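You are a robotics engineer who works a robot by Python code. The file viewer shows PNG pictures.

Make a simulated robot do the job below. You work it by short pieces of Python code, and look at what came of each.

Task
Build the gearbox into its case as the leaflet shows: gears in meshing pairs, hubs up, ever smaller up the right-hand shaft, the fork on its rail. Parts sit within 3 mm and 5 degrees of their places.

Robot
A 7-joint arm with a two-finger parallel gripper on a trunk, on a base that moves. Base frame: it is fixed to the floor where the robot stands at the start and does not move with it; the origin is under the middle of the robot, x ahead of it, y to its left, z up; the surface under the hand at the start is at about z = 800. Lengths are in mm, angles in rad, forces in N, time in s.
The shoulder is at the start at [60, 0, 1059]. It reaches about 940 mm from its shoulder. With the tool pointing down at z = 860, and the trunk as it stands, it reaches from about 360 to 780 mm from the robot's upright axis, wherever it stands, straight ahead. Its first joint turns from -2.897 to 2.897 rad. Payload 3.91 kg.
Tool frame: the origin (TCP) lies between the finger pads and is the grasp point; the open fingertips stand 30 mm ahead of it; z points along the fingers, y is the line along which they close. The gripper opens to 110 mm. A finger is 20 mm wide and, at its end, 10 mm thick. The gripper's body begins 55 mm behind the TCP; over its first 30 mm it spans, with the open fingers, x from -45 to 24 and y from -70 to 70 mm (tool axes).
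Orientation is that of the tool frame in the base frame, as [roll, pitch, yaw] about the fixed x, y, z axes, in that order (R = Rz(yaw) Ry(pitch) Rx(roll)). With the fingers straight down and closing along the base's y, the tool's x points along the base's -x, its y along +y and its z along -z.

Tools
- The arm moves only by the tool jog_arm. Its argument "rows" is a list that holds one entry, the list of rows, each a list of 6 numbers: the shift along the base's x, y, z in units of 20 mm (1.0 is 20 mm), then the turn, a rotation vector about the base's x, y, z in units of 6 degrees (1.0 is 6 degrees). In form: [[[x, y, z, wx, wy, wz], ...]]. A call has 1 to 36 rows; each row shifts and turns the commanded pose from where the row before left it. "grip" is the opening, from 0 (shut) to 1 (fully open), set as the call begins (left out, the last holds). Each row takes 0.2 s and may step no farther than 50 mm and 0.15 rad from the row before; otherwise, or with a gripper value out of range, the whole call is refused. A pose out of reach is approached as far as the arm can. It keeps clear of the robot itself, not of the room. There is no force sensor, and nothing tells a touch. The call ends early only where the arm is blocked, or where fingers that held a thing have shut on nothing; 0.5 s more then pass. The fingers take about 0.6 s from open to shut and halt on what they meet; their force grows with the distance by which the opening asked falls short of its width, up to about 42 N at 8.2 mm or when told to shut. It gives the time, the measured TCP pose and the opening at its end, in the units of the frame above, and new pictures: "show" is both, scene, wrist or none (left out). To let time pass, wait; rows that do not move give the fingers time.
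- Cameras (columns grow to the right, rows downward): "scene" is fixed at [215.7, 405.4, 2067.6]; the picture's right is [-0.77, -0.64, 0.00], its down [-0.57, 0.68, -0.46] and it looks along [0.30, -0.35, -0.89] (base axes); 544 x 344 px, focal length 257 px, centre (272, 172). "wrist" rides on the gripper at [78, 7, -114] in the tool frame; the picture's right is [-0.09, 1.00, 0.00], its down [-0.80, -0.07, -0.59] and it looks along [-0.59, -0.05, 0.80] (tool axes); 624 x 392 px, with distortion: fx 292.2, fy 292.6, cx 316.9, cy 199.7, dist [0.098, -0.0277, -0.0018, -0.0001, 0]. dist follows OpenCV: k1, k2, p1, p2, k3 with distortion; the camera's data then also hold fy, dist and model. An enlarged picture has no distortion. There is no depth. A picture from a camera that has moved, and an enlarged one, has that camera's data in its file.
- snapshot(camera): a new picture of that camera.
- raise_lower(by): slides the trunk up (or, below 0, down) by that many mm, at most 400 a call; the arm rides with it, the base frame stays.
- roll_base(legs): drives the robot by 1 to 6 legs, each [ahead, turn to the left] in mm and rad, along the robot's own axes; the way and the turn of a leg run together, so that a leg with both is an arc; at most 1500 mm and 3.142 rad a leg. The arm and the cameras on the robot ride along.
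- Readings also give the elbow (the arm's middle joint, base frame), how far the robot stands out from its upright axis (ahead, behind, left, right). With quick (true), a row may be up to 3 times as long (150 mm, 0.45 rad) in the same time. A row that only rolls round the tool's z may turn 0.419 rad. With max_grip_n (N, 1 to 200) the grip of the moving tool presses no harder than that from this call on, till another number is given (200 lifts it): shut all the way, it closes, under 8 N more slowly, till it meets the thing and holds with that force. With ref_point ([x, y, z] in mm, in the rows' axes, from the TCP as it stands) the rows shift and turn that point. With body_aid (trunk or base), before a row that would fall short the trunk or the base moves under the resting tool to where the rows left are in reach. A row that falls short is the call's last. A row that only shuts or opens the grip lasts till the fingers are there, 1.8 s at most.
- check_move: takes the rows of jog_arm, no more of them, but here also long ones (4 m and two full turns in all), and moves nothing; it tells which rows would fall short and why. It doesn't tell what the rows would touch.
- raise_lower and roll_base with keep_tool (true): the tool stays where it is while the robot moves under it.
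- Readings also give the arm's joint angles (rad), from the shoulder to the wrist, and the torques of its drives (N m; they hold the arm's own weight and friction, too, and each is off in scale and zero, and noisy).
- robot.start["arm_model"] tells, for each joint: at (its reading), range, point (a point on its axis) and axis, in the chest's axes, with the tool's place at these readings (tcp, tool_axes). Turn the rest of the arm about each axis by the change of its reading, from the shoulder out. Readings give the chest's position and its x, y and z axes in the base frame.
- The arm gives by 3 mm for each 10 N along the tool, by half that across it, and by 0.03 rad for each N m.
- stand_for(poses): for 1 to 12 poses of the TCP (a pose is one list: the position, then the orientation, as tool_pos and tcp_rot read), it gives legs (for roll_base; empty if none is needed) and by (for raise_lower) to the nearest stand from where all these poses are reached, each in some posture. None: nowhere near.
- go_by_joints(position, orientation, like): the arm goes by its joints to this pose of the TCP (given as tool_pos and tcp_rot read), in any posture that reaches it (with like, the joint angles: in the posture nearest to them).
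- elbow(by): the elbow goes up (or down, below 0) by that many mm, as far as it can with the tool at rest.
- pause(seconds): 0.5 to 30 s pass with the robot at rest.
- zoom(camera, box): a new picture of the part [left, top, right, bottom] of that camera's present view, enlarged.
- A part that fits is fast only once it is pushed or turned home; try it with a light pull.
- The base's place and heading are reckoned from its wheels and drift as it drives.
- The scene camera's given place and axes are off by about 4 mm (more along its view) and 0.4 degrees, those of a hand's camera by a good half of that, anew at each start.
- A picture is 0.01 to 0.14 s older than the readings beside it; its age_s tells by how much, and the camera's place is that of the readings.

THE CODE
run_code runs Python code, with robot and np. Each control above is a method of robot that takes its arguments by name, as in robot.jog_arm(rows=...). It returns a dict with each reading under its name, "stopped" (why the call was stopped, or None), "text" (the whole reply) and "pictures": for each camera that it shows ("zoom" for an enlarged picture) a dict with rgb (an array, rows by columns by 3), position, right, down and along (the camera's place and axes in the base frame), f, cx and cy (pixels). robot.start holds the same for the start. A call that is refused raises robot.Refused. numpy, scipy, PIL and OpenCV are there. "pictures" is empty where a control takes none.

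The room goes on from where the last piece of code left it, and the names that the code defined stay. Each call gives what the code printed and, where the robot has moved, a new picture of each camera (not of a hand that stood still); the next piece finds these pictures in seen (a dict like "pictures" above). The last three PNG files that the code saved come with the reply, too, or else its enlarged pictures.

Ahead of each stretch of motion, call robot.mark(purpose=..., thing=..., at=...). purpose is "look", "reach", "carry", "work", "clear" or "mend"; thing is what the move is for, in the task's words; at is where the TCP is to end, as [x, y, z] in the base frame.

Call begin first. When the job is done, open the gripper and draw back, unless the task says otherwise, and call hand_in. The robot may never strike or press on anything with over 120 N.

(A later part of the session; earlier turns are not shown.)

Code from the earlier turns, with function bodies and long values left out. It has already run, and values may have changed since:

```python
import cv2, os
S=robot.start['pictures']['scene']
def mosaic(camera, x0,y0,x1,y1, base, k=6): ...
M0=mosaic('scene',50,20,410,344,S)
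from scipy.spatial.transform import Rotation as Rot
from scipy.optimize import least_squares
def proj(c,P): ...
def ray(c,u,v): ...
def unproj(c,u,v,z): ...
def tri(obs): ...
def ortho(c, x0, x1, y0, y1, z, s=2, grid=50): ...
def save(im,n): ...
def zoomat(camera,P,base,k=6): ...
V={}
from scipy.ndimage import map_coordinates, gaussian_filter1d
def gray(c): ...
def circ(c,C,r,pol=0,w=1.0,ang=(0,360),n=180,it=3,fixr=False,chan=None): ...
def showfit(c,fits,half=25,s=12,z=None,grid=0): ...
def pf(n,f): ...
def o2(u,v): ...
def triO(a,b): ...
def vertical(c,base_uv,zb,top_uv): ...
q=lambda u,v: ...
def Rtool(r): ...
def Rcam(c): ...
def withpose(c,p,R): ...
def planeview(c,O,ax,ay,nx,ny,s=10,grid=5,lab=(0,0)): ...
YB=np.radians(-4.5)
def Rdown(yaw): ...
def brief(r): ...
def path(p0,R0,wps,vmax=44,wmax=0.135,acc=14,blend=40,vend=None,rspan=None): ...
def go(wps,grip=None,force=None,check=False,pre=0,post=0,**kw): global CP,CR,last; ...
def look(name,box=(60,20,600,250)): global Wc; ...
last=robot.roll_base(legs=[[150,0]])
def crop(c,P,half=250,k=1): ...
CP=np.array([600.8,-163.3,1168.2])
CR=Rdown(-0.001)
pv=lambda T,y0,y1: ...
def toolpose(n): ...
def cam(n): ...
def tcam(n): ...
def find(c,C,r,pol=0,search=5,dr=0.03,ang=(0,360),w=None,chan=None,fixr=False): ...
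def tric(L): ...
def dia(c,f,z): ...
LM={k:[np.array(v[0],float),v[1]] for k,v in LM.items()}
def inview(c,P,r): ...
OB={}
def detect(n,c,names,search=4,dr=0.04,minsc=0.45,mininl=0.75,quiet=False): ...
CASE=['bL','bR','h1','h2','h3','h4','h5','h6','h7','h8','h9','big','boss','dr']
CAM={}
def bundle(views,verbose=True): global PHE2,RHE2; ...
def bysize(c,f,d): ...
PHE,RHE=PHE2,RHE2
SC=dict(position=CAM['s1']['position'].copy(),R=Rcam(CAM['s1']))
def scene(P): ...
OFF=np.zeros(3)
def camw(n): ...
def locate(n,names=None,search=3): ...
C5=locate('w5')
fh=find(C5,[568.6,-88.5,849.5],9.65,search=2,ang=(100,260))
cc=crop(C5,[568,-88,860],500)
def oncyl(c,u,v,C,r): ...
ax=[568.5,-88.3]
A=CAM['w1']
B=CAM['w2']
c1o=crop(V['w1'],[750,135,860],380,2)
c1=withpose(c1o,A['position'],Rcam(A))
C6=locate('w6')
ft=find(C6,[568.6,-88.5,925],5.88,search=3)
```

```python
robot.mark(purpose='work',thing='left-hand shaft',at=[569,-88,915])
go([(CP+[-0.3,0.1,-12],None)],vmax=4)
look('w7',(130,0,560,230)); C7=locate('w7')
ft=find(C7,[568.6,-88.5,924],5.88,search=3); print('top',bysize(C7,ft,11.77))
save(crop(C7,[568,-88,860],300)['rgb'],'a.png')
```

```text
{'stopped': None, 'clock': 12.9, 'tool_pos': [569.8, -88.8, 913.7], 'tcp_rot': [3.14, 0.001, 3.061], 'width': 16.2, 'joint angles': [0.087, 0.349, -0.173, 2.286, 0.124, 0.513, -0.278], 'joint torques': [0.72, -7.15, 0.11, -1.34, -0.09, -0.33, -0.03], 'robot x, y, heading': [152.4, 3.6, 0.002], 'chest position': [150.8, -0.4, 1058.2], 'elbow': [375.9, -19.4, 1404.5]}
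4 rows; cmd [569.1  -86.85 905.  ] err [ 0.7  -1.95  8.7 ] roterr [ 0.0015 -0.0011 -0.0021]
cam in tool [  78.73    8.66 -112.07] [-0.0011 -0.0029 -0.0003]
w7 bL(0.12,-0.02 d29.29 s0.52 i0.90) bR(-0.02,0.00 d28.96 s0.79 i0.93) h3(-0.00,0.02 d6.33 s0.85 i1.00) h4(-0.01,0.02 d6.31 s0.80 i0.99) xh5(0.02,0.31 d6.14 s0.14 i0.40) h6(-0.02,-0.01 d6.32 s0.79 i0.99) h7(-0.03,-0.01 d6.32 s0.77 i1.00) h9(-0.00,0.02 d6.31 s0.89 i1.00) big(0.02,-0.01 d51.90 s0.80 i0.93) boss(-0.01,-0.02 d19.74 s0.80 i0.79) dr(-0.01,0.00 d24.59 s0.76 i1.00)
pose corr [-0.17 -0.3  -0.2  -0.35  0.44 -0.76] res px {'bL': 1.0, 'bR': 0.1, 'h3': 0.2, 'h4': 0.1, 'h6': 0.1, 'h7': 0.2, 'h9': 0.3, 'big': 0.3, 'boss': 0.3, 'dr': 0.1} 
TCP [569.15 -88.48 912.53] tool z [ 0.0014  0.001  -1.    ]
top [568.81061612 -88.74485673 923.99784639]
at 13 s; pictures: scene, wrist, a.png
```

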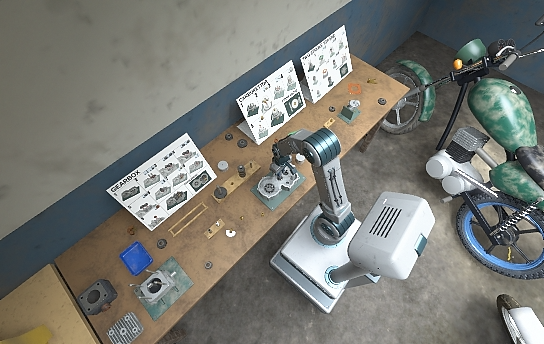

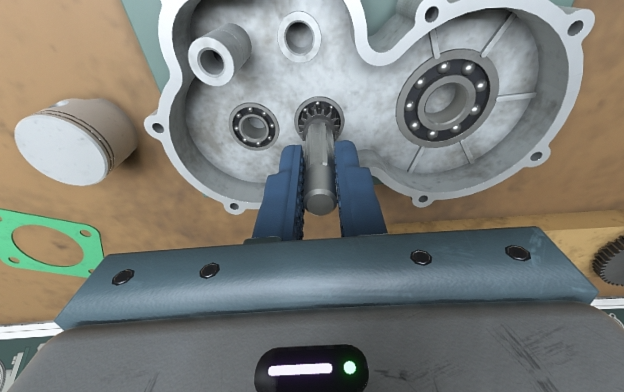

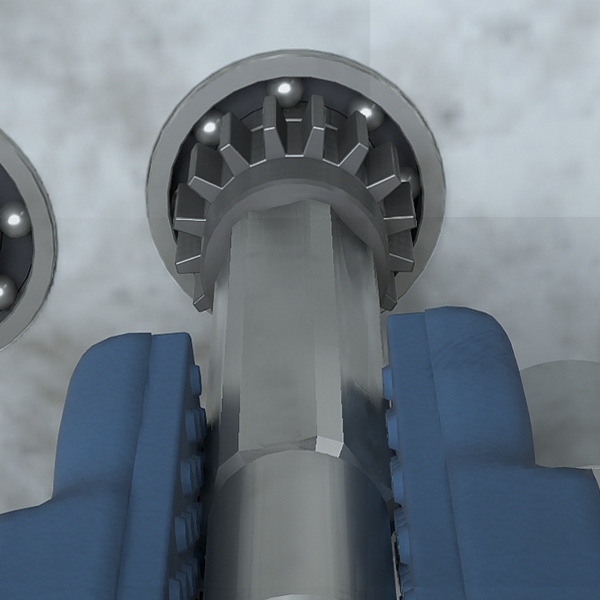

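```python
robot.mark(purpose='clear',thing='left-hand shaft',at=[569,-88,950])
go([([CP[0],CP[1],950],None)],grip=36,vend=20)
robot.mark(purpose='reach',thing='right-hand shaft',at=[750,175.5,905])
go([([CP[0],CP[1],985],None),([750.9,175.5,985],None),([750.9,175.5,905],None,28)],blend=[17,35])
look('w8',(130,0,560,240)); C8=camw('w8')
ft=find(C8,[750.2,175.6,914.2],5.88,search=3); print('top',bysize(C8,ft,11.77),'tcp',toolpose('w8')[0])
save(crop(C8,[750,175,860],600)['rgb'],'a.png')
```

```text
{'stopped': None, 'clock': 14.0, 'tool_pos': [569.2, -88.2, 949.6], 'tcp_rot': [3.14, 0.003, 3.061], 'width': 35.7, 'joint angles': [0.068, 0.257, -0.194, 2.265, 0.087, 0.623, -0.244], 'joint torques': [0.86, -12.61, -0.26, -5.63, -0.03, -0.01, -0.15], 'robot x, y, heading': [152.4, 3.6, 0.002], 'chest position': [151.9, -0.6, 1057.5], 'elbow': [344.3, -19.2, 1416.7]}
3 rows; cmd [569.1  -86.85 950.  ] err [ 0.1  -1.35 -0.4 ] roterr [ 0.0013 -0.0031 -0.0021]
{'stopped': None, 'clock': 17.0, 'tool_pos': [749.7, 174.0, 905.4], 'tcp_rot': [3.14, 0.001, 3.061], 'width': 35.7, 'joint angles': [-0.374, 0.73, -0.086, 1.583, 0.079, 0.831, 0.339], 'joint torques': [0.52, -21.85, -0.01, -6.64, -0.01, -0.08, -0.08], 'robot x, y, heading': [152.4, 3.6, 0.002], 'chest position': [151.7, -0.5, 1057.9], 'elbow': [474.3, 98.2, 1317.4]}
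13 rows; cmd [750.9 175.5 905. ] err [-1.2 -1.5  0.4] roterr [ 0.0015 -0.0011 -0.0021]
cam in tool [  77.69    8.24 -112.76] [-0.0011 -0.0022  0.002 ]
top [750.46513013 175.77925282 914.06154757] tcp [749.75198475 174.43031391 904.79628643]
at 17 s; pictures: scene, wrist, a.png
```

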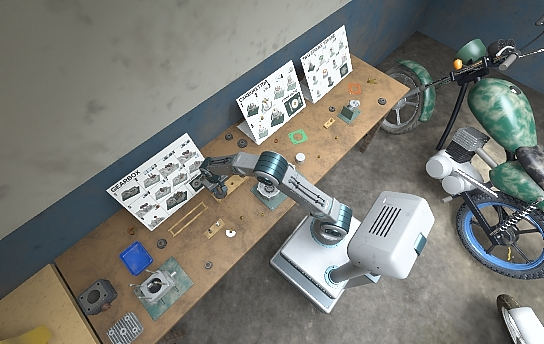

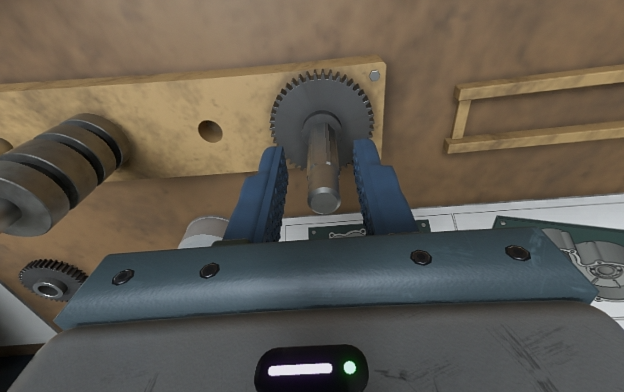

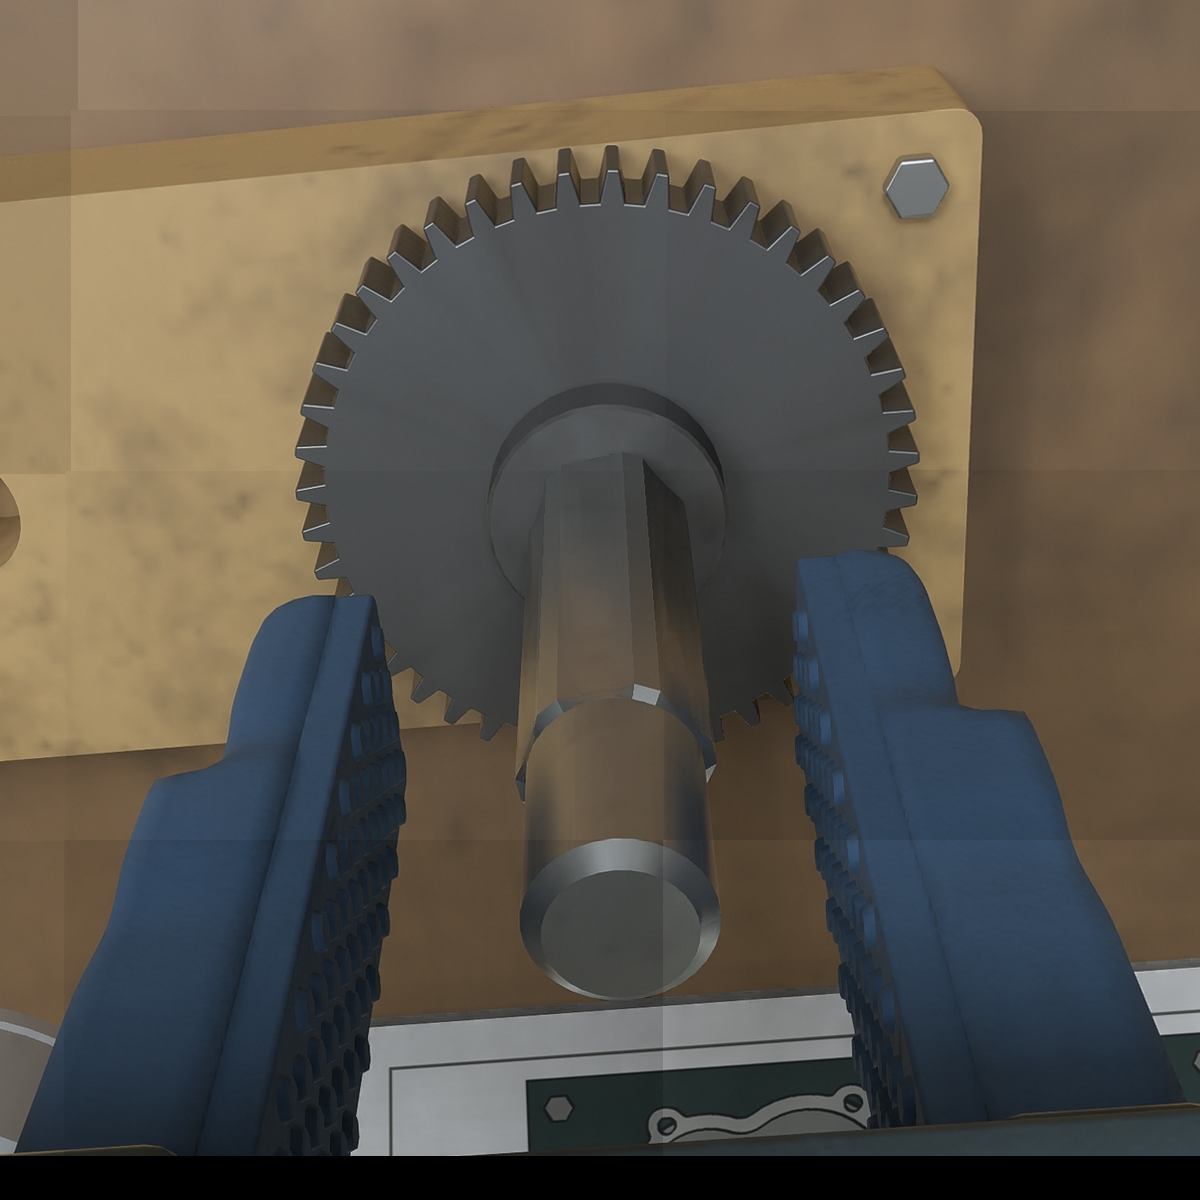

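```python
go([(CP+[0.6,1.2,0],None)],grip=0)
robot.mark(purpose='carry',thing='right-hand shaft',at=[565,-133,915])
go([(CP+[0,0,140],None),([567,-134.5,1045],None),([567,-134.5,950],None,30)],blend=[70,30],pre=1)
look('w9',(130,0,620,240)); C9=locate('w9')
ft=find(C9,[566.6,-136,959],5.88,search=3); print('top',bysize(C9,ft,11.77))
fl=find(C9,[568.7,-88.6,924],5.88,search=4); print('left top',bysize(C9,fl,11.77),fl['C'])
save(cv2.resize(V['w9']['rgb'],None,fx=0.6,fy=0.6,interpolation=cv2.INTER_AREA),'a.png')
```

```text
{'stopped': None, 'clock': 17.5, 'tool_pos': [750.6, 175.1, 906.4], 'tcp_rot': [3.142, 0.001, 3.059], 'width': 15.9, 'joint angles': [-0.375, 0.73, -0.087, 1.576, 0.077, 0.838, 0.34], 'joint torques': [0.1, -21.93, -0.36, -7.02, -0.05, -0.07, -0.09], 'robot x, y, heading': [152.4, 3.6, 0.002], 'chest position': [151.7, -0.5, 1057.9], 'elbow': [474.2, 99.8, 1319.2]}
1 rows; cmd [751.5 176.7 905. ] err [-0.9 -1.6  1.4] roterr [-0.0005 -0.001  -0.0041]
{'stopped': None, 'clock': 21.5, 'tool_pos': [566.1, -135.5, 950.7], 'tcp_rot': [3.14, 0.001, 3.061], 'width': 15.9, 'joint angles': [0.124, 0.286, -0.271, 2.229, 0.129, 0.639, -0.407], 'joint torques': [1.35, -13.9, -0.32, -6.44, 0.05, 0.05, -0.17], 'robot x, y, heading': [152.4, 3.6, 0.002], 'chest position': [151.8, -0.6, 1057.9], 'elbow': [352.4, -27.0, 1413.0]}
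18 rows; cmd [ 567.  -134.5  950. ] err [-0.9 -1.   0.7] roterr [ 0.0015 -0.0011 -0.0021]
cam in tool [  77.29    8.28 -113.76] [ 0.0007 -0.0009  0.0006]
w9 xbL(0.17,0.01 d29.35 s0.38 i0.85) xbR(-0.65,0.09 d28.27 s0.00 i0.48) h3(-0.00,-0.03 d6.32 s0.86 i1.00) xh4(0.26,-0.41 d5.61 s0.13 i0.58) h5(-0.01,-0.09 d6.31 s0.81 i1.00) h6(-0.02,-0.01 d6.30 s0.80 i1.00) h7(-0.00,0.02 d6.33 s0.79 i1.00) big(0.02,0.03 d51.91 s0.79 i0.97) boss(0.02,0.04 d19.58 s0.77 i0.98)
pose corr [ 0.1  -0.75 -1.03  0.6  -0.68 -0.34] res px {'h3': 0.2, 'h5': 0.7, 'h6': 0.1, 'h7': 0.3, 'big': 0.1, 'boss': 0.4} 
TCP [ 566.49 -135.8   949.59] tool z [ 0.0014  0.0011 -1.    ]
top [ 567.08191549 -136.35695072  957.80497966]
left top [568.60604123 -88.85425034 924.1159261 ] [568.6724762  -88.82449926 924.        ]
at 22 s; pictures: scene, wrist, a.png
```

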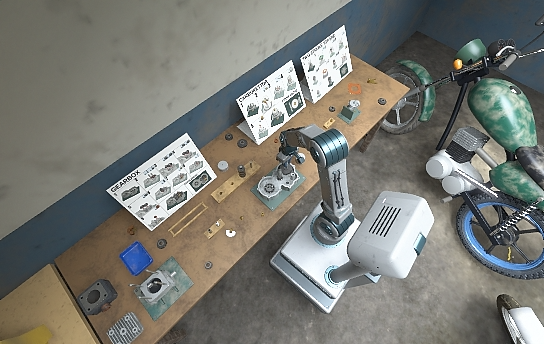

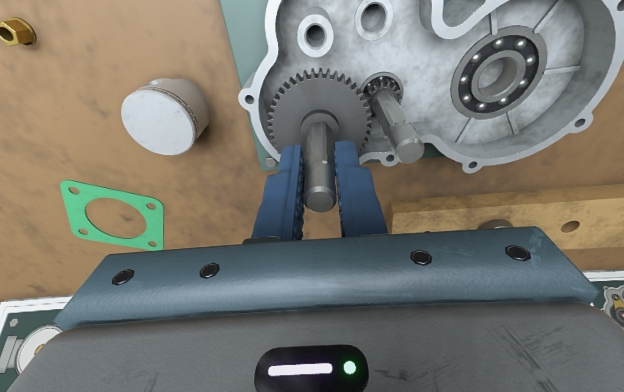

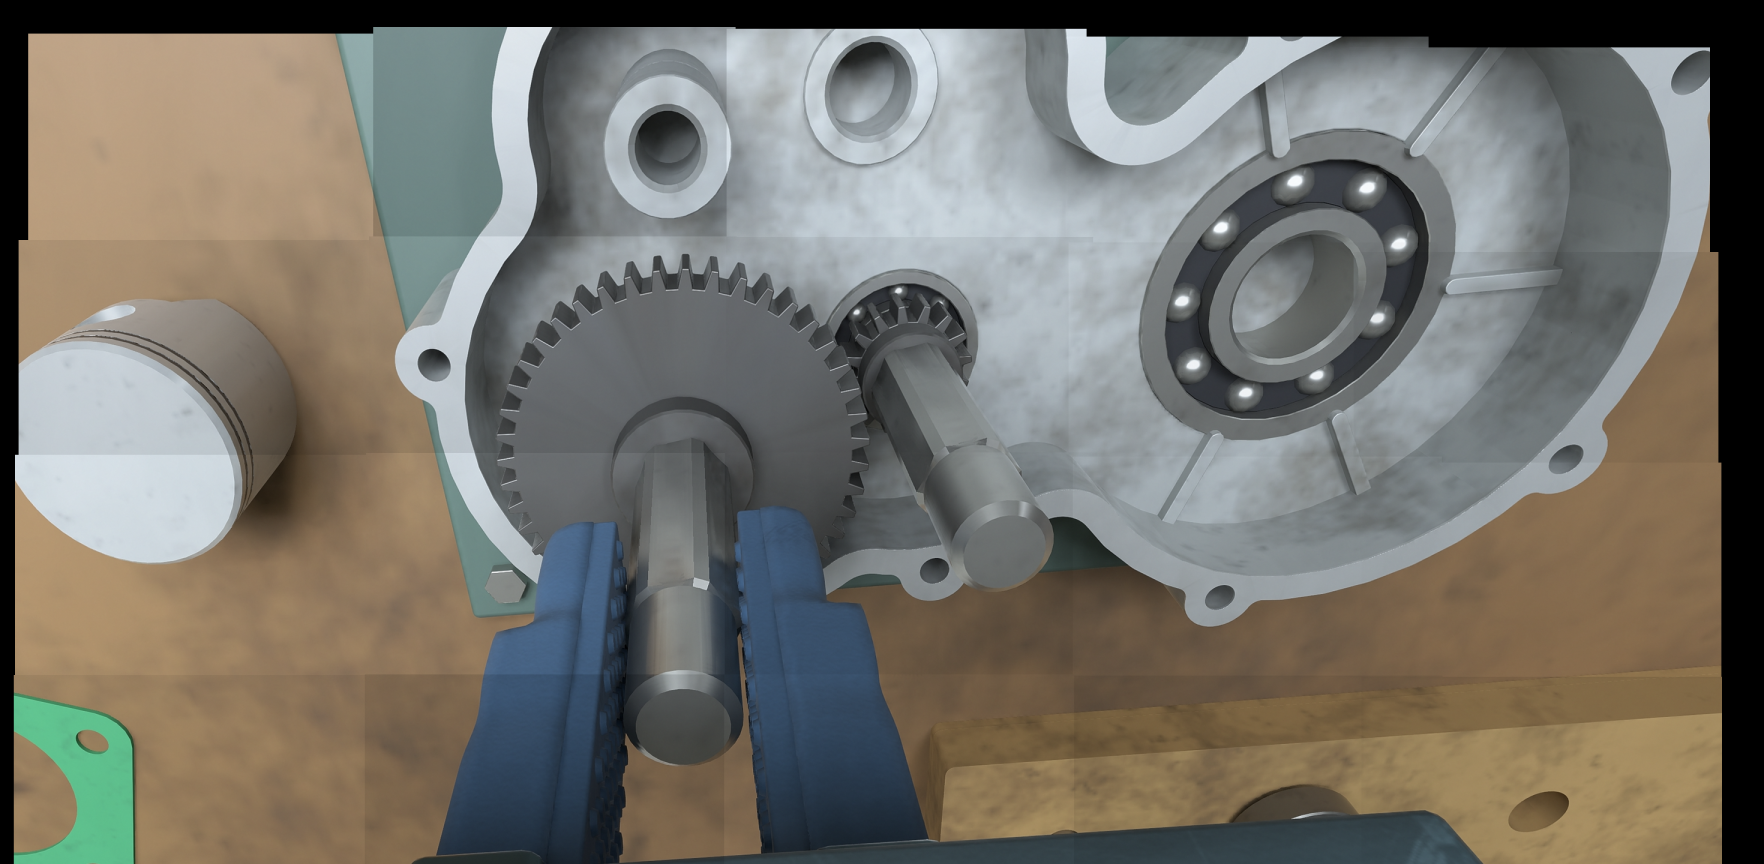

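```python
PROF=[-1.9,0.9,1.2,0.5]  # root, tip offset from the pitch radius; half widths at root and tip
def outline(N,prof=None):
    a,b,hr,ht=prof if prof is not None else PROF; rp=0.75*N; pts=[];nr=[]
    tr=hr/(rp+a); A=np.array([(rp+a)*np.cos(tr),-hr]);B_=np.array([rp+b,-ht]);C_=B_*[1,-1];D=A*[1,-1]
    t2=2*np.pi/N-tr; E=(rp+a)*np.array([np.cos(t2),np.sin(t2)])
    for p,q_,m in [(A,B_,4),(B_,C_,2),(C_,D,4),(D,E,3)]:
        d=(q_-p)/np.linalg.norm(q_-p)
        for t in (np.arange(m)+0.5)/m: pts.append(p+(q_-p)*t); nr.append([d[1],-d[0]])
    z=np.array(pts)@[1,1j]; n=np.array(nr)@[1,1j]; e=np.exp(2j*np.pi*np.arange(N)/N)
    return (e[:,None]*z).ravel(),(e[:,None]*n).ravel()
from scipy.optimize import minimize
def gearfit(c,C,N,ang=(0,360),search=1.5,freez=False,freeprof=False):
    C=np.array(C,float); st=0.08; h=0.75*N+6+search; t=np.arange(-h,h,st); X,Y=np.meshgrid(t,t,indexing='ij')
    uv=proj(c,np.stack([X+C[0],Y+C[1],np.full_like(X,C[2])],-1)).astype(np.float32)
    im0=cv2.remap(gray(c),uv[...,0],uv[...,1],cv2.INTER_CUBIC)
    gx,gy=np.gradient(cv2.GaussianBlur(im0,(0,0),1.0)); m=gx*gx+gy*gy+1.5
    T_=[gx*gx/m,gx*gy/m,gy*gy/m]
    def mk(sig): return [cv2.GaussianBlur(a.astype(np.float32),(0,0),sig) for a in T_]
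    def score(p,T,prof=None):
        z,n=outline(N,prof) if prof is not None else O
        e=np.exp(1j*p[2]/(0.75*N)); a=(np.degrees(np.angle(O[0]))-ang[0])%360; k=a<=(ang[1]-ang[0])
        z=z[k]*e*(1+(p[3]/(0.75*N) if len(p)>3 else 0)); n=n[k]*e
        co=[(z.real+p[0]+h)/st,(z.imag+p[1]+h)/st]; v=[map_coordinates(a,co,order=1) for a in T]
        return float(np.mean((v[0]-v[2])*(n.real**2-n.imag**2)+4*v[1]*n.real*n.imag))
    O=outline(N); Tc=mk(3); g=np.arange(-search,search+0.01,0.3) if search>0 else [0.]
    best=max(((score([x,y,s],Tc),x,y,s) for x in g for y in g for s in np.arange(0,4.71,0.3)))
    Tf=mk(1.5); p0=np.array(list(best[1:])+([0.] if freez else []))
    nm=lambda f,p0:minimize(f,p0,method='Nelder-Mead',options=dict(initial_simplex=np.vstack([p0,p0+0.15*np.eye(len(p0))]),xatol=2e-3,fatol=1e-5,maxiter=2000))
    s=nm(lambda p:-score(p,Tc),p0); s=nm(lambda p:-score(p,Tf),s.x); p=s.x
    if freeprof:
        s=nm(lambda q_:-score(q_[:3],Tf,q_[3:]),np.r_[p[:3],PROF]); p=s.x[:3]; print('prof',s.x[3:].round(2))
    Cc=C+[p[0],p[1],0]
    if freez: Cc=c['position']+(Cc-c['position'])/(1+p[3]/(0.75*N))
    f=dict(C=Cc,N=N,ph=(p[2]/(0.75*N))%(2*np.pi/N),score=-s.fun); print('gear',N,Cc.round(2),'phase deg %.2f score %.2f'%(np.degrees(f['ph']),f['score'])); return f
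def showgear(c,f,size=800):
    half=0.75*f['N']+5; s=size/(2*half); C=f['C']; x1,y1=C[0]+half,C[1]+half
    im=ortho(c,x1-2*half-0.01,x1,y1-2*half-0.01,y1,C[2],s=s,grid=0)[:size,:size].copy()
    for z in outline(f['N'])[0]*np.exp(1j*f['ph']): cv2.circle(im,(int(round((half-z.imag)*s)),int(round((half-z.real)*s))),1,(255,0,0),-1)
    return im
gb=gearfit(C9,[567,-136.2,877.8],44,ang=(60,290),freeprof=True); gp=gearfit(C9,[568.65,-88.5,844],16,ang=(90,260),search=0.6,freeprof=True)
save(np.hstack([showgear(C9,gb,900),showgear(C9,gp,900)]),'a.png')
```

```text
prof [-1.94  1.24  1.21  0.47]
gear 44 [ 566.67 -135.77  877.8 ] phase deg 5.87 score 0.75
prof [-1.86  1.15  1.07  0.57]
gear 16 [568.68 -88.73 844.  ] phase deg 2.05 score 0.70
at 22 s; pictures: a.png
```

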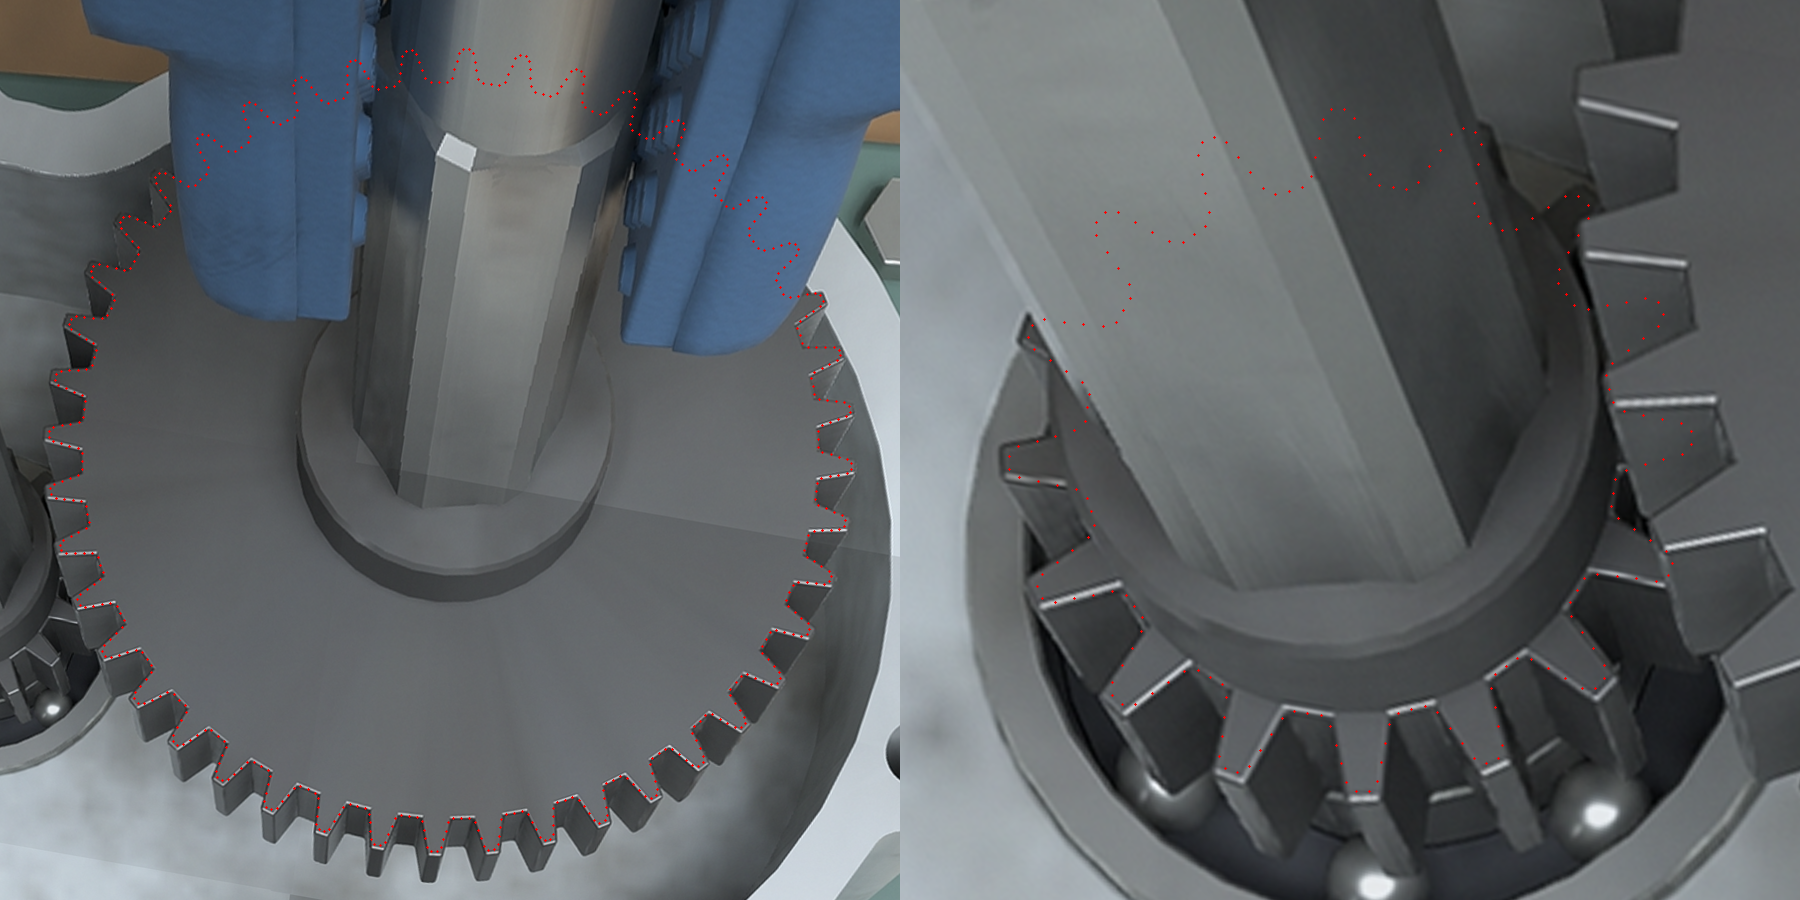

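```python
PROF=[-1.9,1.2,1.17,0.5]
def meshturn(gl,gr,which):
    d=LM['bR'][0]-LM['bL'][0]; th=np.arctan2(d[1],d[0])
    e=np.pi-(gl['N']*(gl['ph']-th)+gr['N']*(gr['ph']-th-np.pi)); e=(e+np.pi)%(2*np.pi)-np.pi
    return e/(gl['N'] if which=='L' else gr['N'])
dy=meshturn(gp,gb,'R'); print(np.degrees(dy))
Rz=lambda a:Rot.from_euler('z',a)
robot.mark(purpose='carry',thing='right-hand shaft',at=[565,-133,915.7])
go([(CP+[-1.55,2.25,-9],Rz(dy)*CR),(CP+[-1.55,2.25,-35.5],None)],vmax=8,blend=3)
look('w10',(130,0,620,240)); C10=locate('w10')
ft=find(C10,[565,-133.4,924],5.88,search=3); print('top',bysize(C10,ft,11.77))
gb=gearfit(C10,[565,-133.4,844],44,ang=(60,290),freez=True)
save(crop(C10,[565,-115,860],600)['rgb'],'a.png')
```

```text
-0.6566264988546537
{'stopped': None, 'clock': 22.8, 'tool_pos': [563.8, -133.3, 916.0], 'tcp_rot': [-3.141, 0.002, 3.05], 'width': 16.1, 'joint angles': [0.145, 0.36, -0.246, 2.258, 0.171, 0.536, -0.431], 'joint torques': [0.29, -15.76, -1.03, -5.05, -0.19, 0.1, -0.07], 'robot x, y, heading': [152.4, 3.6, 0.002], 'chest position': [151.8, -0.5, 1058.0], 'elbow': [375.0, -33.7, 1401.0]}
5 rows; cmd [ 565.45 -132.25  914.5 ] err [-1.65 -1.05  1.5 ] roterr [-0.0008 -0.0019 -0.0016]
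cam in tool [  76.74    5.92 -114.86] [-0.0034 -0.0022 -0.0012]
w10 xbL(0.12,0.02 d29.28 s0.33 i0.75) xbR(0.91,0.81 d29.72 s0.02 i0.47) h3(-0.02,-0.03 d6.35 s0.84 i1.00) xh4(-0.68,0.92 d5.79 s0.13 i0.50) h5(-0.03,-0.10 d6.31 s0.59 i0.94) h6(0.00,0.00 d6.33 s0.78 i1.00) h7(-0.05,0.01 d6.33 s0.78 i1.00) big(0.03,-0.00 d51.92 s0.77 i0.93) boss(0.02,0.03 d19.61 s0.76 i0.88) dr(0.01,0.01 d24.57 s0.74 i1.00)
pose corr [ 0.57  0.25 -0.98  0.25 -1.23  0.25] res px {'h3': 0.3, 'h5': 0.9, 'h6': 0.0, 'h7': 0.5, 'big': 0.3, 'boss': 0.4, 'dr': 0.1} 
TCP [ 564.94 -133.64  915.55] tool z [ 3.6e-03  5.0e-04 -1.0e+00]
top [ 565.51221522 -134.14725717  923.95312271]
gear 44 [ 565.17 -133.69  843.91] phase deg 5.36 score 0.72
at 23 s; pictures: scene, wrist, a.png
```

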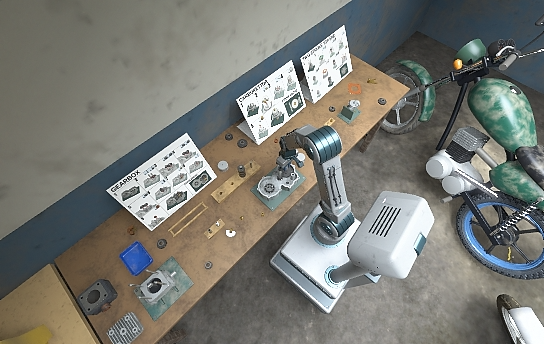

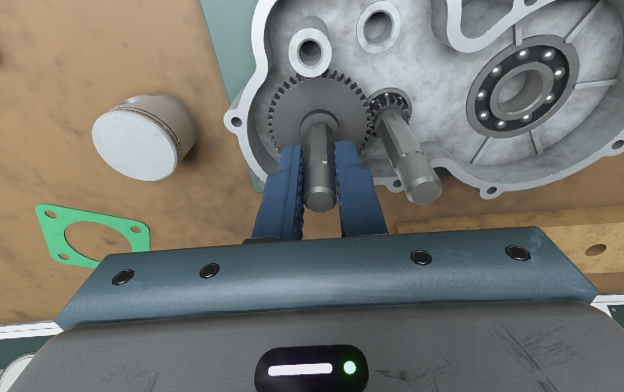

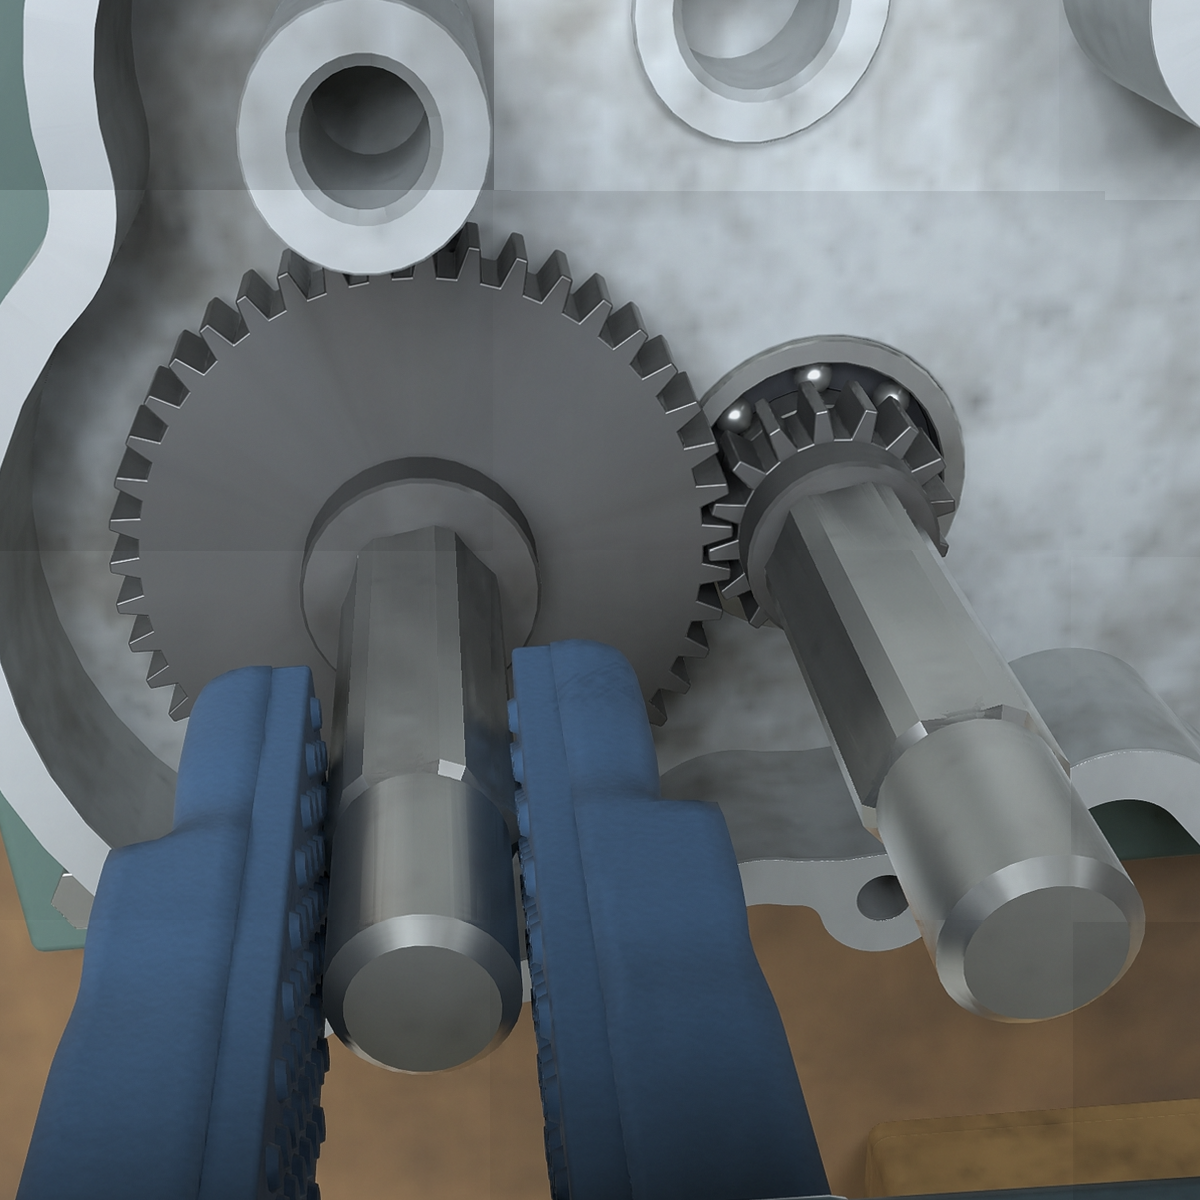

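```python
M0c=withpose(M0,SC['position'],SC['R']); S1=CAM['s1']
G={}
for n,c,P,N in [('gD',M0c,[545,466,816],22),('gB',M0c,[888,-134,816],38),('gA',M0c,[980,-117,816],30),('gC',M0c,[790,543,816],30),('gE',M0c,[417,-950,816],34),('gF',S1,[630,-692,816],26)]:
    f=find(c,P,13,-1,search=10,dr=0.04); pf(n,f); G[n]=f['C']
    for NN in (N-2,N,N+2): gearfit(c,f['C']-[0,0,6],NN,search=0.6)
save(np.zeros((8,8,3),np.uint8),'a.png')
```

```text
gD [542.57 465.63 816.  ] d=25.77 med=0.045 inl=1.00
gear 20 [542.13 465.38 810.  ] phase deg 4.74 score 0.07
gear 22 [542.02 465.53 810.  ] phase deg 13.47 score 0.42
gear 24 [543.39 466.29 810.  ] phase deg 14.69 score 0.15
gB [ 886.98 -132.21  816.  ] d=26.04 med=0.050 inl=1.00
gear 36 [ 887.63 -133.38  810.  ] phase deg 1.25 score 0.14
gear 38 [ 886.19 -131.78  810.  ] phase deg 7.99 score 0.43
gear 40 [ 886.95 -133.36  810.  ] phase deg 4.36 score 0.18
gA [ 979.43 -114.51  816.  ] d=26.18 med=0.195 inl=0.99
gear 28 [ 980.24 -115.4   810.  ] phase deg 5.83 score 0.15
gear 30 [ 978.67 -114.14  810.  ] phase deg 2.58 score 0.40
gear 32 [ 980.1  -115.49  810.  ] phase deg 10.80 score 0.15
gC [787.73 542.31 816.  ] d=25.95 med=0.053 inl=1.00
gear 28 [788.73 543.07 810.  ] phase deg 8.86 score 0.12
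gear 30 [787.07 542.17 810.  ] phase deg 10.27 score 0.39
gear 32 [788.57 542.95 810.  ] phase deg 0.03 score 0.16
gE [ 418.63 -953.26  816.  ] d=26.04 med=0.222 inl=0.98
gear 32 [ 419.75 -953.7   810.  ] phase deg 8.94 score 0.19
gear 34 [ 418.51 -952.1   810.  ] phase deg 5.42 score 0.49
gear 36 [ 416.84 -953.41  810.  ] phase deg 7.00 score 0.20
gF [ 630.76 -690.58  816.  ] d=25.97 med=0.223 inl=0.93
gear 24 [ 630.22 -691.32  810.  ] phase deg 6.98 score 0.11
gear 26 [ 630.39 -689.68  810.  ] phase deg 6.31 score 0.33
gear 28 [ 628.8  -691.08  810.  ] phase deg 8.43 score 0.20
at 23 s; pictures: a.png
```

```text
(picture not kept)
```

```python
robot.mark(purpose='clear',thing='right-hand shaft',at=[565,-133,955])
go([([CP[0],CP[1],955],None)],grip=32,vend=20)
robot.mark(purpose='reach',thing='smallest gear',at=[542.3,465.6,841])
go([([CP[0],CP[1],985],None),([545,400,975],None),([543,467,930],Rdown(YB)),([543,467,856],None)],blend=[15,60,40],grip=38)
def pickmeasure(n,P,N,ang=(70,290)):
    c=camw(n); p,R=toolpose(n); Rt=Rcam(c)@RHE.T; pt=c['position']-Rt@PHE
    f=find(c,[P[0],P[1],816],12.7,-1,search=6,dr=0.04,ang=ang); pf('hub',f)
    g=gearfit(c,f['C']-[0,0,6],N,ang=ang,search=1.2,freez=True)
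    print('TCP',pt.round(2),'tool z',Rt[:,2].round(4),'gear top - TCP',(g['C']-pt).round(2))
    save(np.hstack([showgear(c,g,700),showfit(c,[f],35,10)[:700]]),'a.png'); return g,f,pt
look('w11',(160,20,480,240)); g,f,pt=pickmeasure('w11',G['gD'],22)
```

```text
{'stopped': None, 'clock': 23.8, 'tool_pos': [563.9, -134.9, 954.7], 'tcp_rot': [-3.141, 0.002, 3.05], 'width': 32.4, 'joint angles': [0.12, 0.272, -0.272, 2.231, 0.122, 0.648, -0.389], 'joint torques': [0.8, -12.61, 0.09, -5.23, 0.0, 0.07, -0.06], 'robot x, y, heading': [152.4, 3.6, 0.002], 'chest position': [151.7, -0.6, 1057.9], 'elbow': [345.5, -28.3, 1417.4]}
3 rows; cmd [ 565.45 -132.25  955.  ] err [-1.55 -2.65 -0.3 ] roterr [-0.0008 -0.0019 -0.0016]
{'stopped': None, 'clock': 28.1, 'tool_pos': [542.3, 465.7, 856.8], 'tcp_rot': [-3.141, 0.0, 3.067], 'width': 38.2, 'joint angles': [-0.923, 0.819, 0.047, 1.569, -0.049, 0.754, 1.066], 'joint torques': [0.29, -22.56, 1.15, -5.68, 0.01, -0.09, 0.0], 'robot x, y, heading': [152.4, 3.6, 0.002], 'chest position': [151.7, -0.4, 1057.5], 'elbow': [393.5, 241.9, 1290.8]}
19 rows; cmd [543. 467. 856.] err [-0.7 -1.3  0.8] roterr [-0.0006  0.      0.0039]
cam in tool [  77.61    7.87 -113.5 ] [-0.0018 -0.0011 -0.0005]
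hub [544.3 466.3 816. ] d=26.17 med=0.021 inl=0.98
gear 22 [543.56 466.42 810.62] phase deg 13.49 score 0.76
TCP [542.35 466.01 856.54] tool z [-2.e-04 -4.e-04 -1.e+00] gear top - TCP [  1.2    0.41 -45.92]
at 28 s; pictures: scene, wrist, a.png
```

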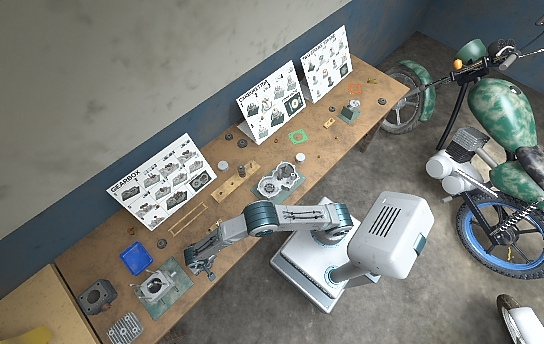

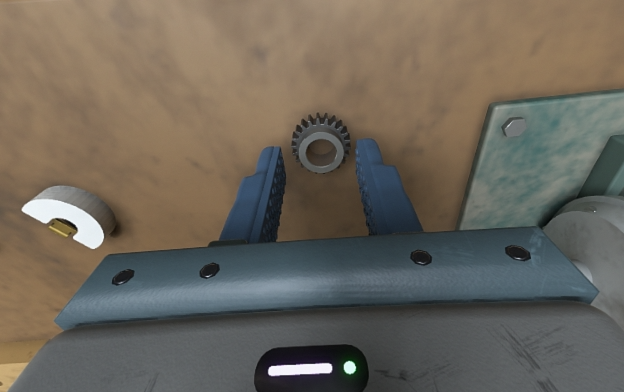

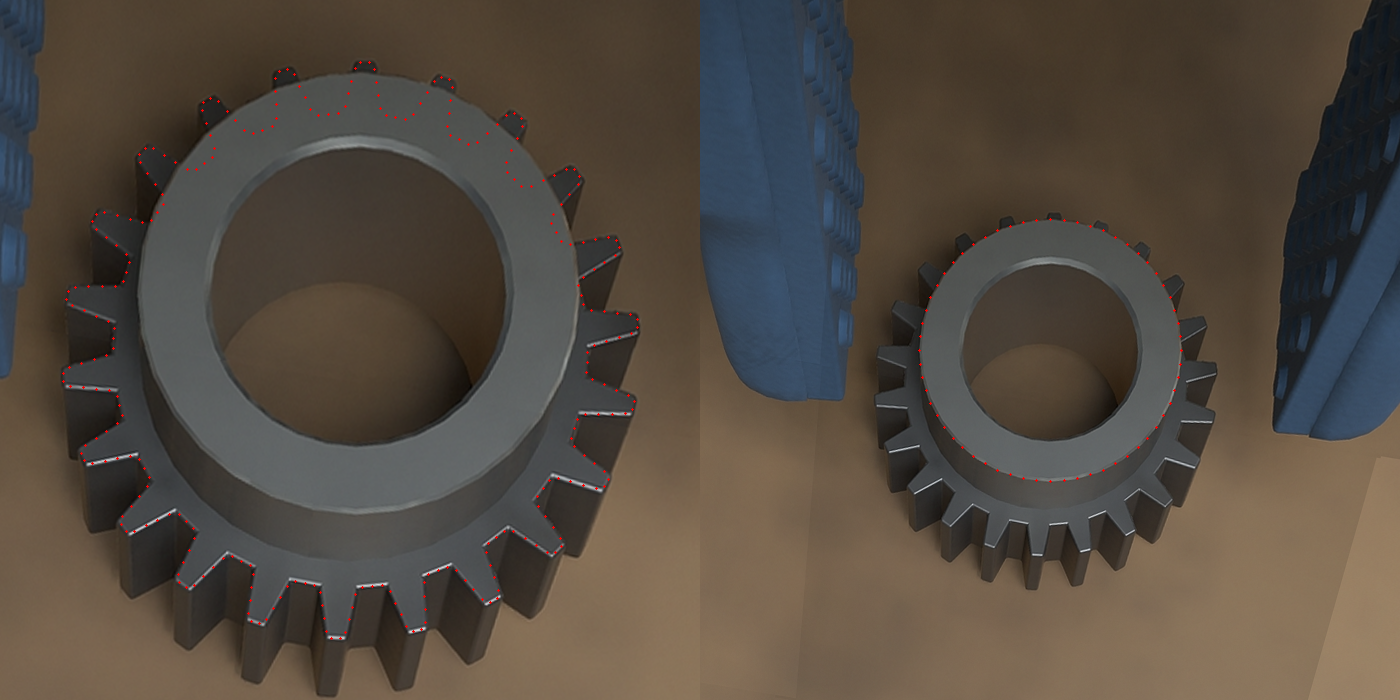

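```python
d=g['C']-pt
go([(CP+[d[0],d[1],d[2]+30.7],None)],vmax=10)
go([],grip=0,pre=1)
assert 23<last['width']<28
robot.mark(purpose='carry',thing='smallest gear',at=[568.6,-88.6,891])
go([(CP+[0,0,90],None),([556,200,995],None),([569,-87.3,1000],None),([569,-87.3,972],None,20)],blend=[45,100,20])
def handgear(n,c,N,ang=(100,260)):
    Rt=Rcam(c)@RHE.T; pt=c['position']-Rt@PHE
    g=gearfit(c,pt-[0,0,30.7],N,ang=ang,search=1.8,freez=True)
    f=find(c,g['C']+[0,0,6],9.2,0,search=1,dr=0.02); pf('bore chamfer',f)
    print('gear top - TCP',(g['C']-pt).round(2)); return g,pt
look('w12',(130,0,620,240)); c=locate('w12'); g,pt=handgear('w12',c,22)
fr=find(c,[565.2,-133.7,924],5.88,search=3); print('right top',bysize(c,fr,11.77),fr['C'])
save(crop(c,[568,-100,920],700)['rgb'],'a.png')
```

```text
{'stopped': None, 'clock': 28.9, 'tool_pos': [541.9, 465.5, 840.4], 'tcp_rot': [-3.141, 0.0, 3.067], 'width': 38.2, 'joint angles': [-0.923, 0.846, 0.045, 1.567, -0.051, 0.728, 1.066], 'joint torques': [0.18, -23.13, 0.92, -5.87, -0.03, -0.18, -0.02], 'robot x, y, heading': [152.4, 3.6, 0.002], 'chest position': [151.7, -0.3, 1057.5], 'elbow': [393.7, 246.5, 1281.0]}
2 rows; cmd [544.2  467.41 840.78] err [-2.3  -1.91 -0.38] roterr [-0.0006  0.      0.0039]
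{'stopped': None, 'clock': 29.5, 'tool_pos': [541.9, 465.6, 840.4], 'tcp_rot': [-3.141, 0.0, 3.067], 'width': 25.1, 'joint angles': [-0.925, 0.846, 0.045, 1.567, -0.051, 0.73, 1.066], 'joint torques': [0.65, -22.36, 0.62, -6.0, -0.03, 0.03, -0.05], 'robot x, y, heading': [152.4, 3.6, 0.002], 'chest position': [151.7, -0.4, 1057.5], 'elbow': [393.7, 246.5, 1281.0]}
1 rows; cmd [544.2  467.41 840.78] err [-2.3  -1.81 -0.38] roterr [-0.0006  0.      0.0039]
{'stopped': None, 'clock': 33.6, 'tool_pos': [567.4, -89.1, 971.7], 'tcp_rot': [-3.141, -0.002, 3.067], 'width': 25.1, 'joint angles': [0.009, 0.213, -0.258, 2.246, 0.084, 0.693, -0.251], 'joint torques': [0.54, -12.93, 0.03, -5.75, -0.03, -0.06, -0.05], 'robot x, y, heading': [152.4, 3.6, 0.002], 'chest position': [151.8, -0.6, 1057.5], 'elbow': [328.6, -12.2, 1420.1]}
19 rows; cmd [569.  -87.3 972. ] err [-1.6 -1.8 -0.3] roterr [-0.0004  0.002   0.0039]
cam in tool [  77.7     7.48 -112.85] [-0.0023 -0.0021 -0.0008]
w12 bL(0.10,-0.05 d29.27 s0.44 i0.91) xbR(-0.29,-0.68 d27.68 s0.02 i0.46) h3(0.00,0.01 d6.31 s0.86 i1.00) h4(-0.01,0.01 d6.31 s0.82 i1.00) xh5(0.04,-0.15 d6.17 s0.22 i0.60) h6(-0.01,-0.00 d6.30 s0.80 i1.00) h7(-0.01,-0.00 d6.36 s0.80 i1.00) h8(0.00,0.00 d6.32 s0.85 i1.00) h9(0.00,0.01 d6.33 s0.90 i1.00) big(-0.01,-0.01 d51.91 s0.80 i0.97) boss(-0.01,0.00 d19.71 s0.82 i0.85) dr(-0.01,0.01 d24.56 s0.75 i1.00)
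pose corr [ 0.37 -0.36  0.46  0.81  1.1   0.45] res px {'bL': 0.8, 'h3': 0.1, 'h4': 0.1, 'h6': 0.1, 'h7': 0.1, 'h8': 0.0, 'h9': 0.1, 'big': 0.1, 'boss': 0.2, 'dr': 0.1} 
TCP [567.67 -89.2  971.5 ] tool z [-2.8e-03  8.0e-04 -1.0e+00]
gear 22 [568.87 -89.64 940.46] phase deg 13.13 score 0.55
bore chamfer [569.53 -89.7  946.46] d=18.37 med=0.018 inl=1.00
gear top - TCP [  1.2   -0.44 -31.04]
right top [ 564.94551108 -133.50084322  924.15161812] [ 565.01538392 -133.55330114  924.        ]
at 34 s; pictures: scene, wrist, a.png
```

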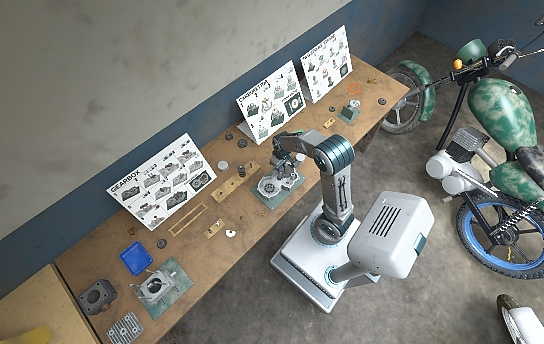

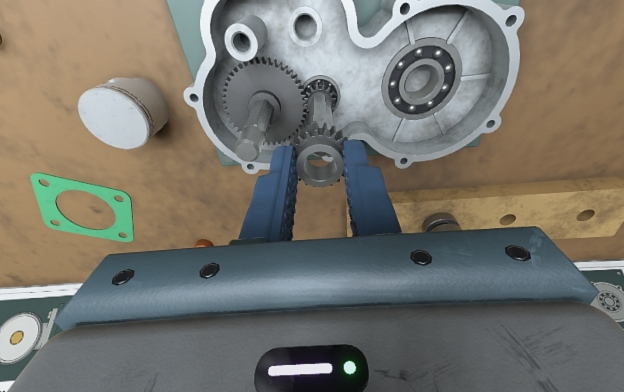

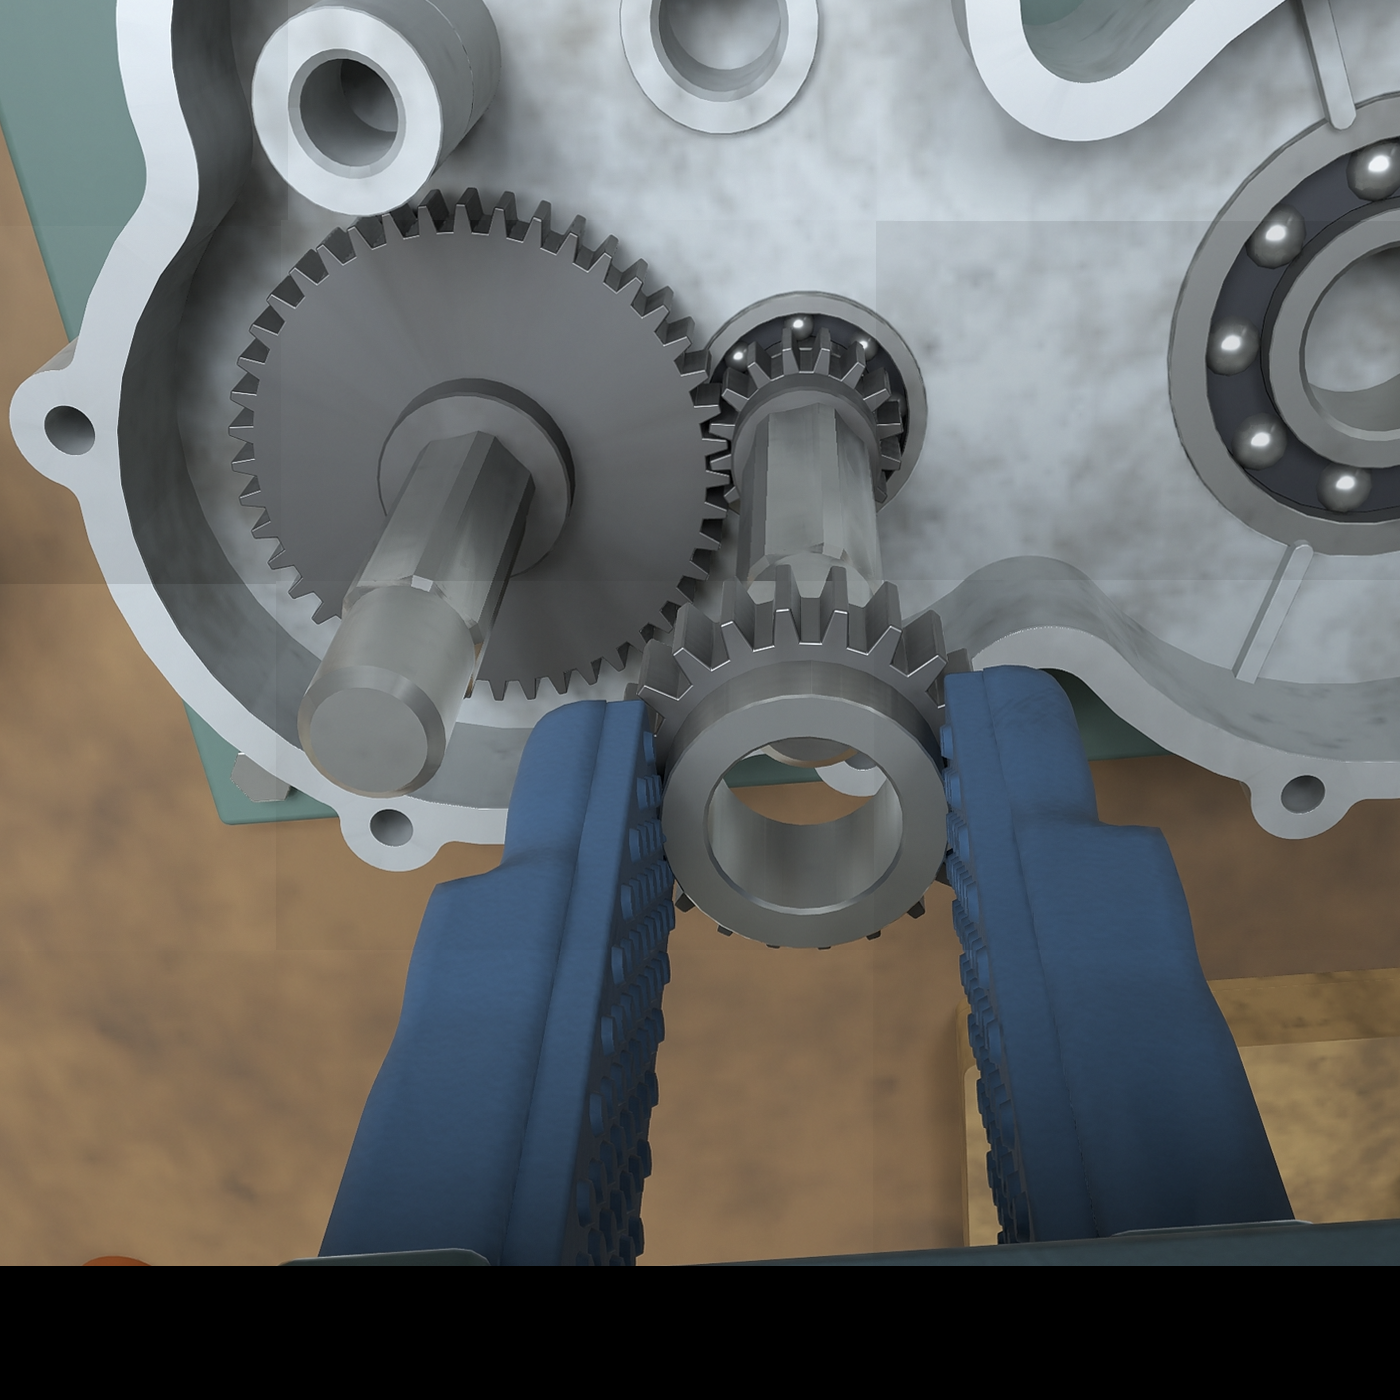

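```python
def fit3d(c,f,d):
    D=f['E']-c['position']; C0=bysize(c,f,d)
    def res(p):
        n=np.array([p[3],p[4],1.]); C=p[:3]; P=c['position']+D*(((C-c['position'])@n)/(D@n))[:,None]
        return np.linalg.norm(P-C,axis=1)-d/2
    s=least_squares(res,np.r_[C0,0,0],loss='cauchy',f_scale=0.03); return s.x[:3].round(2),np.degrees(s.x[3:]).round(2)
c11=camw('w11'); f=find(c11,[544,466.3,816.6],9.2,0,search=1,dr=0.02); pf('bench',f); print(fit3d(c11,f,18.35))
f=find(c,g['C']+[0,0,6],9.2,0,search=1,dr=0.02); print(fit3d(c,f,18.35))
save(showfit(c,[f],16,25),'a.png')
```

```text
bench [544.12 466.33 816.6 ] d=18.32 med=0.017 inl=0.99
(array([544.35, 466.3 , 816.15]), array([-0.24,  0.14]))
(array([569.39, -89.68, 946.71]), array([ 0.08, -0.28]))
at 34 s; pictures: a.png
```

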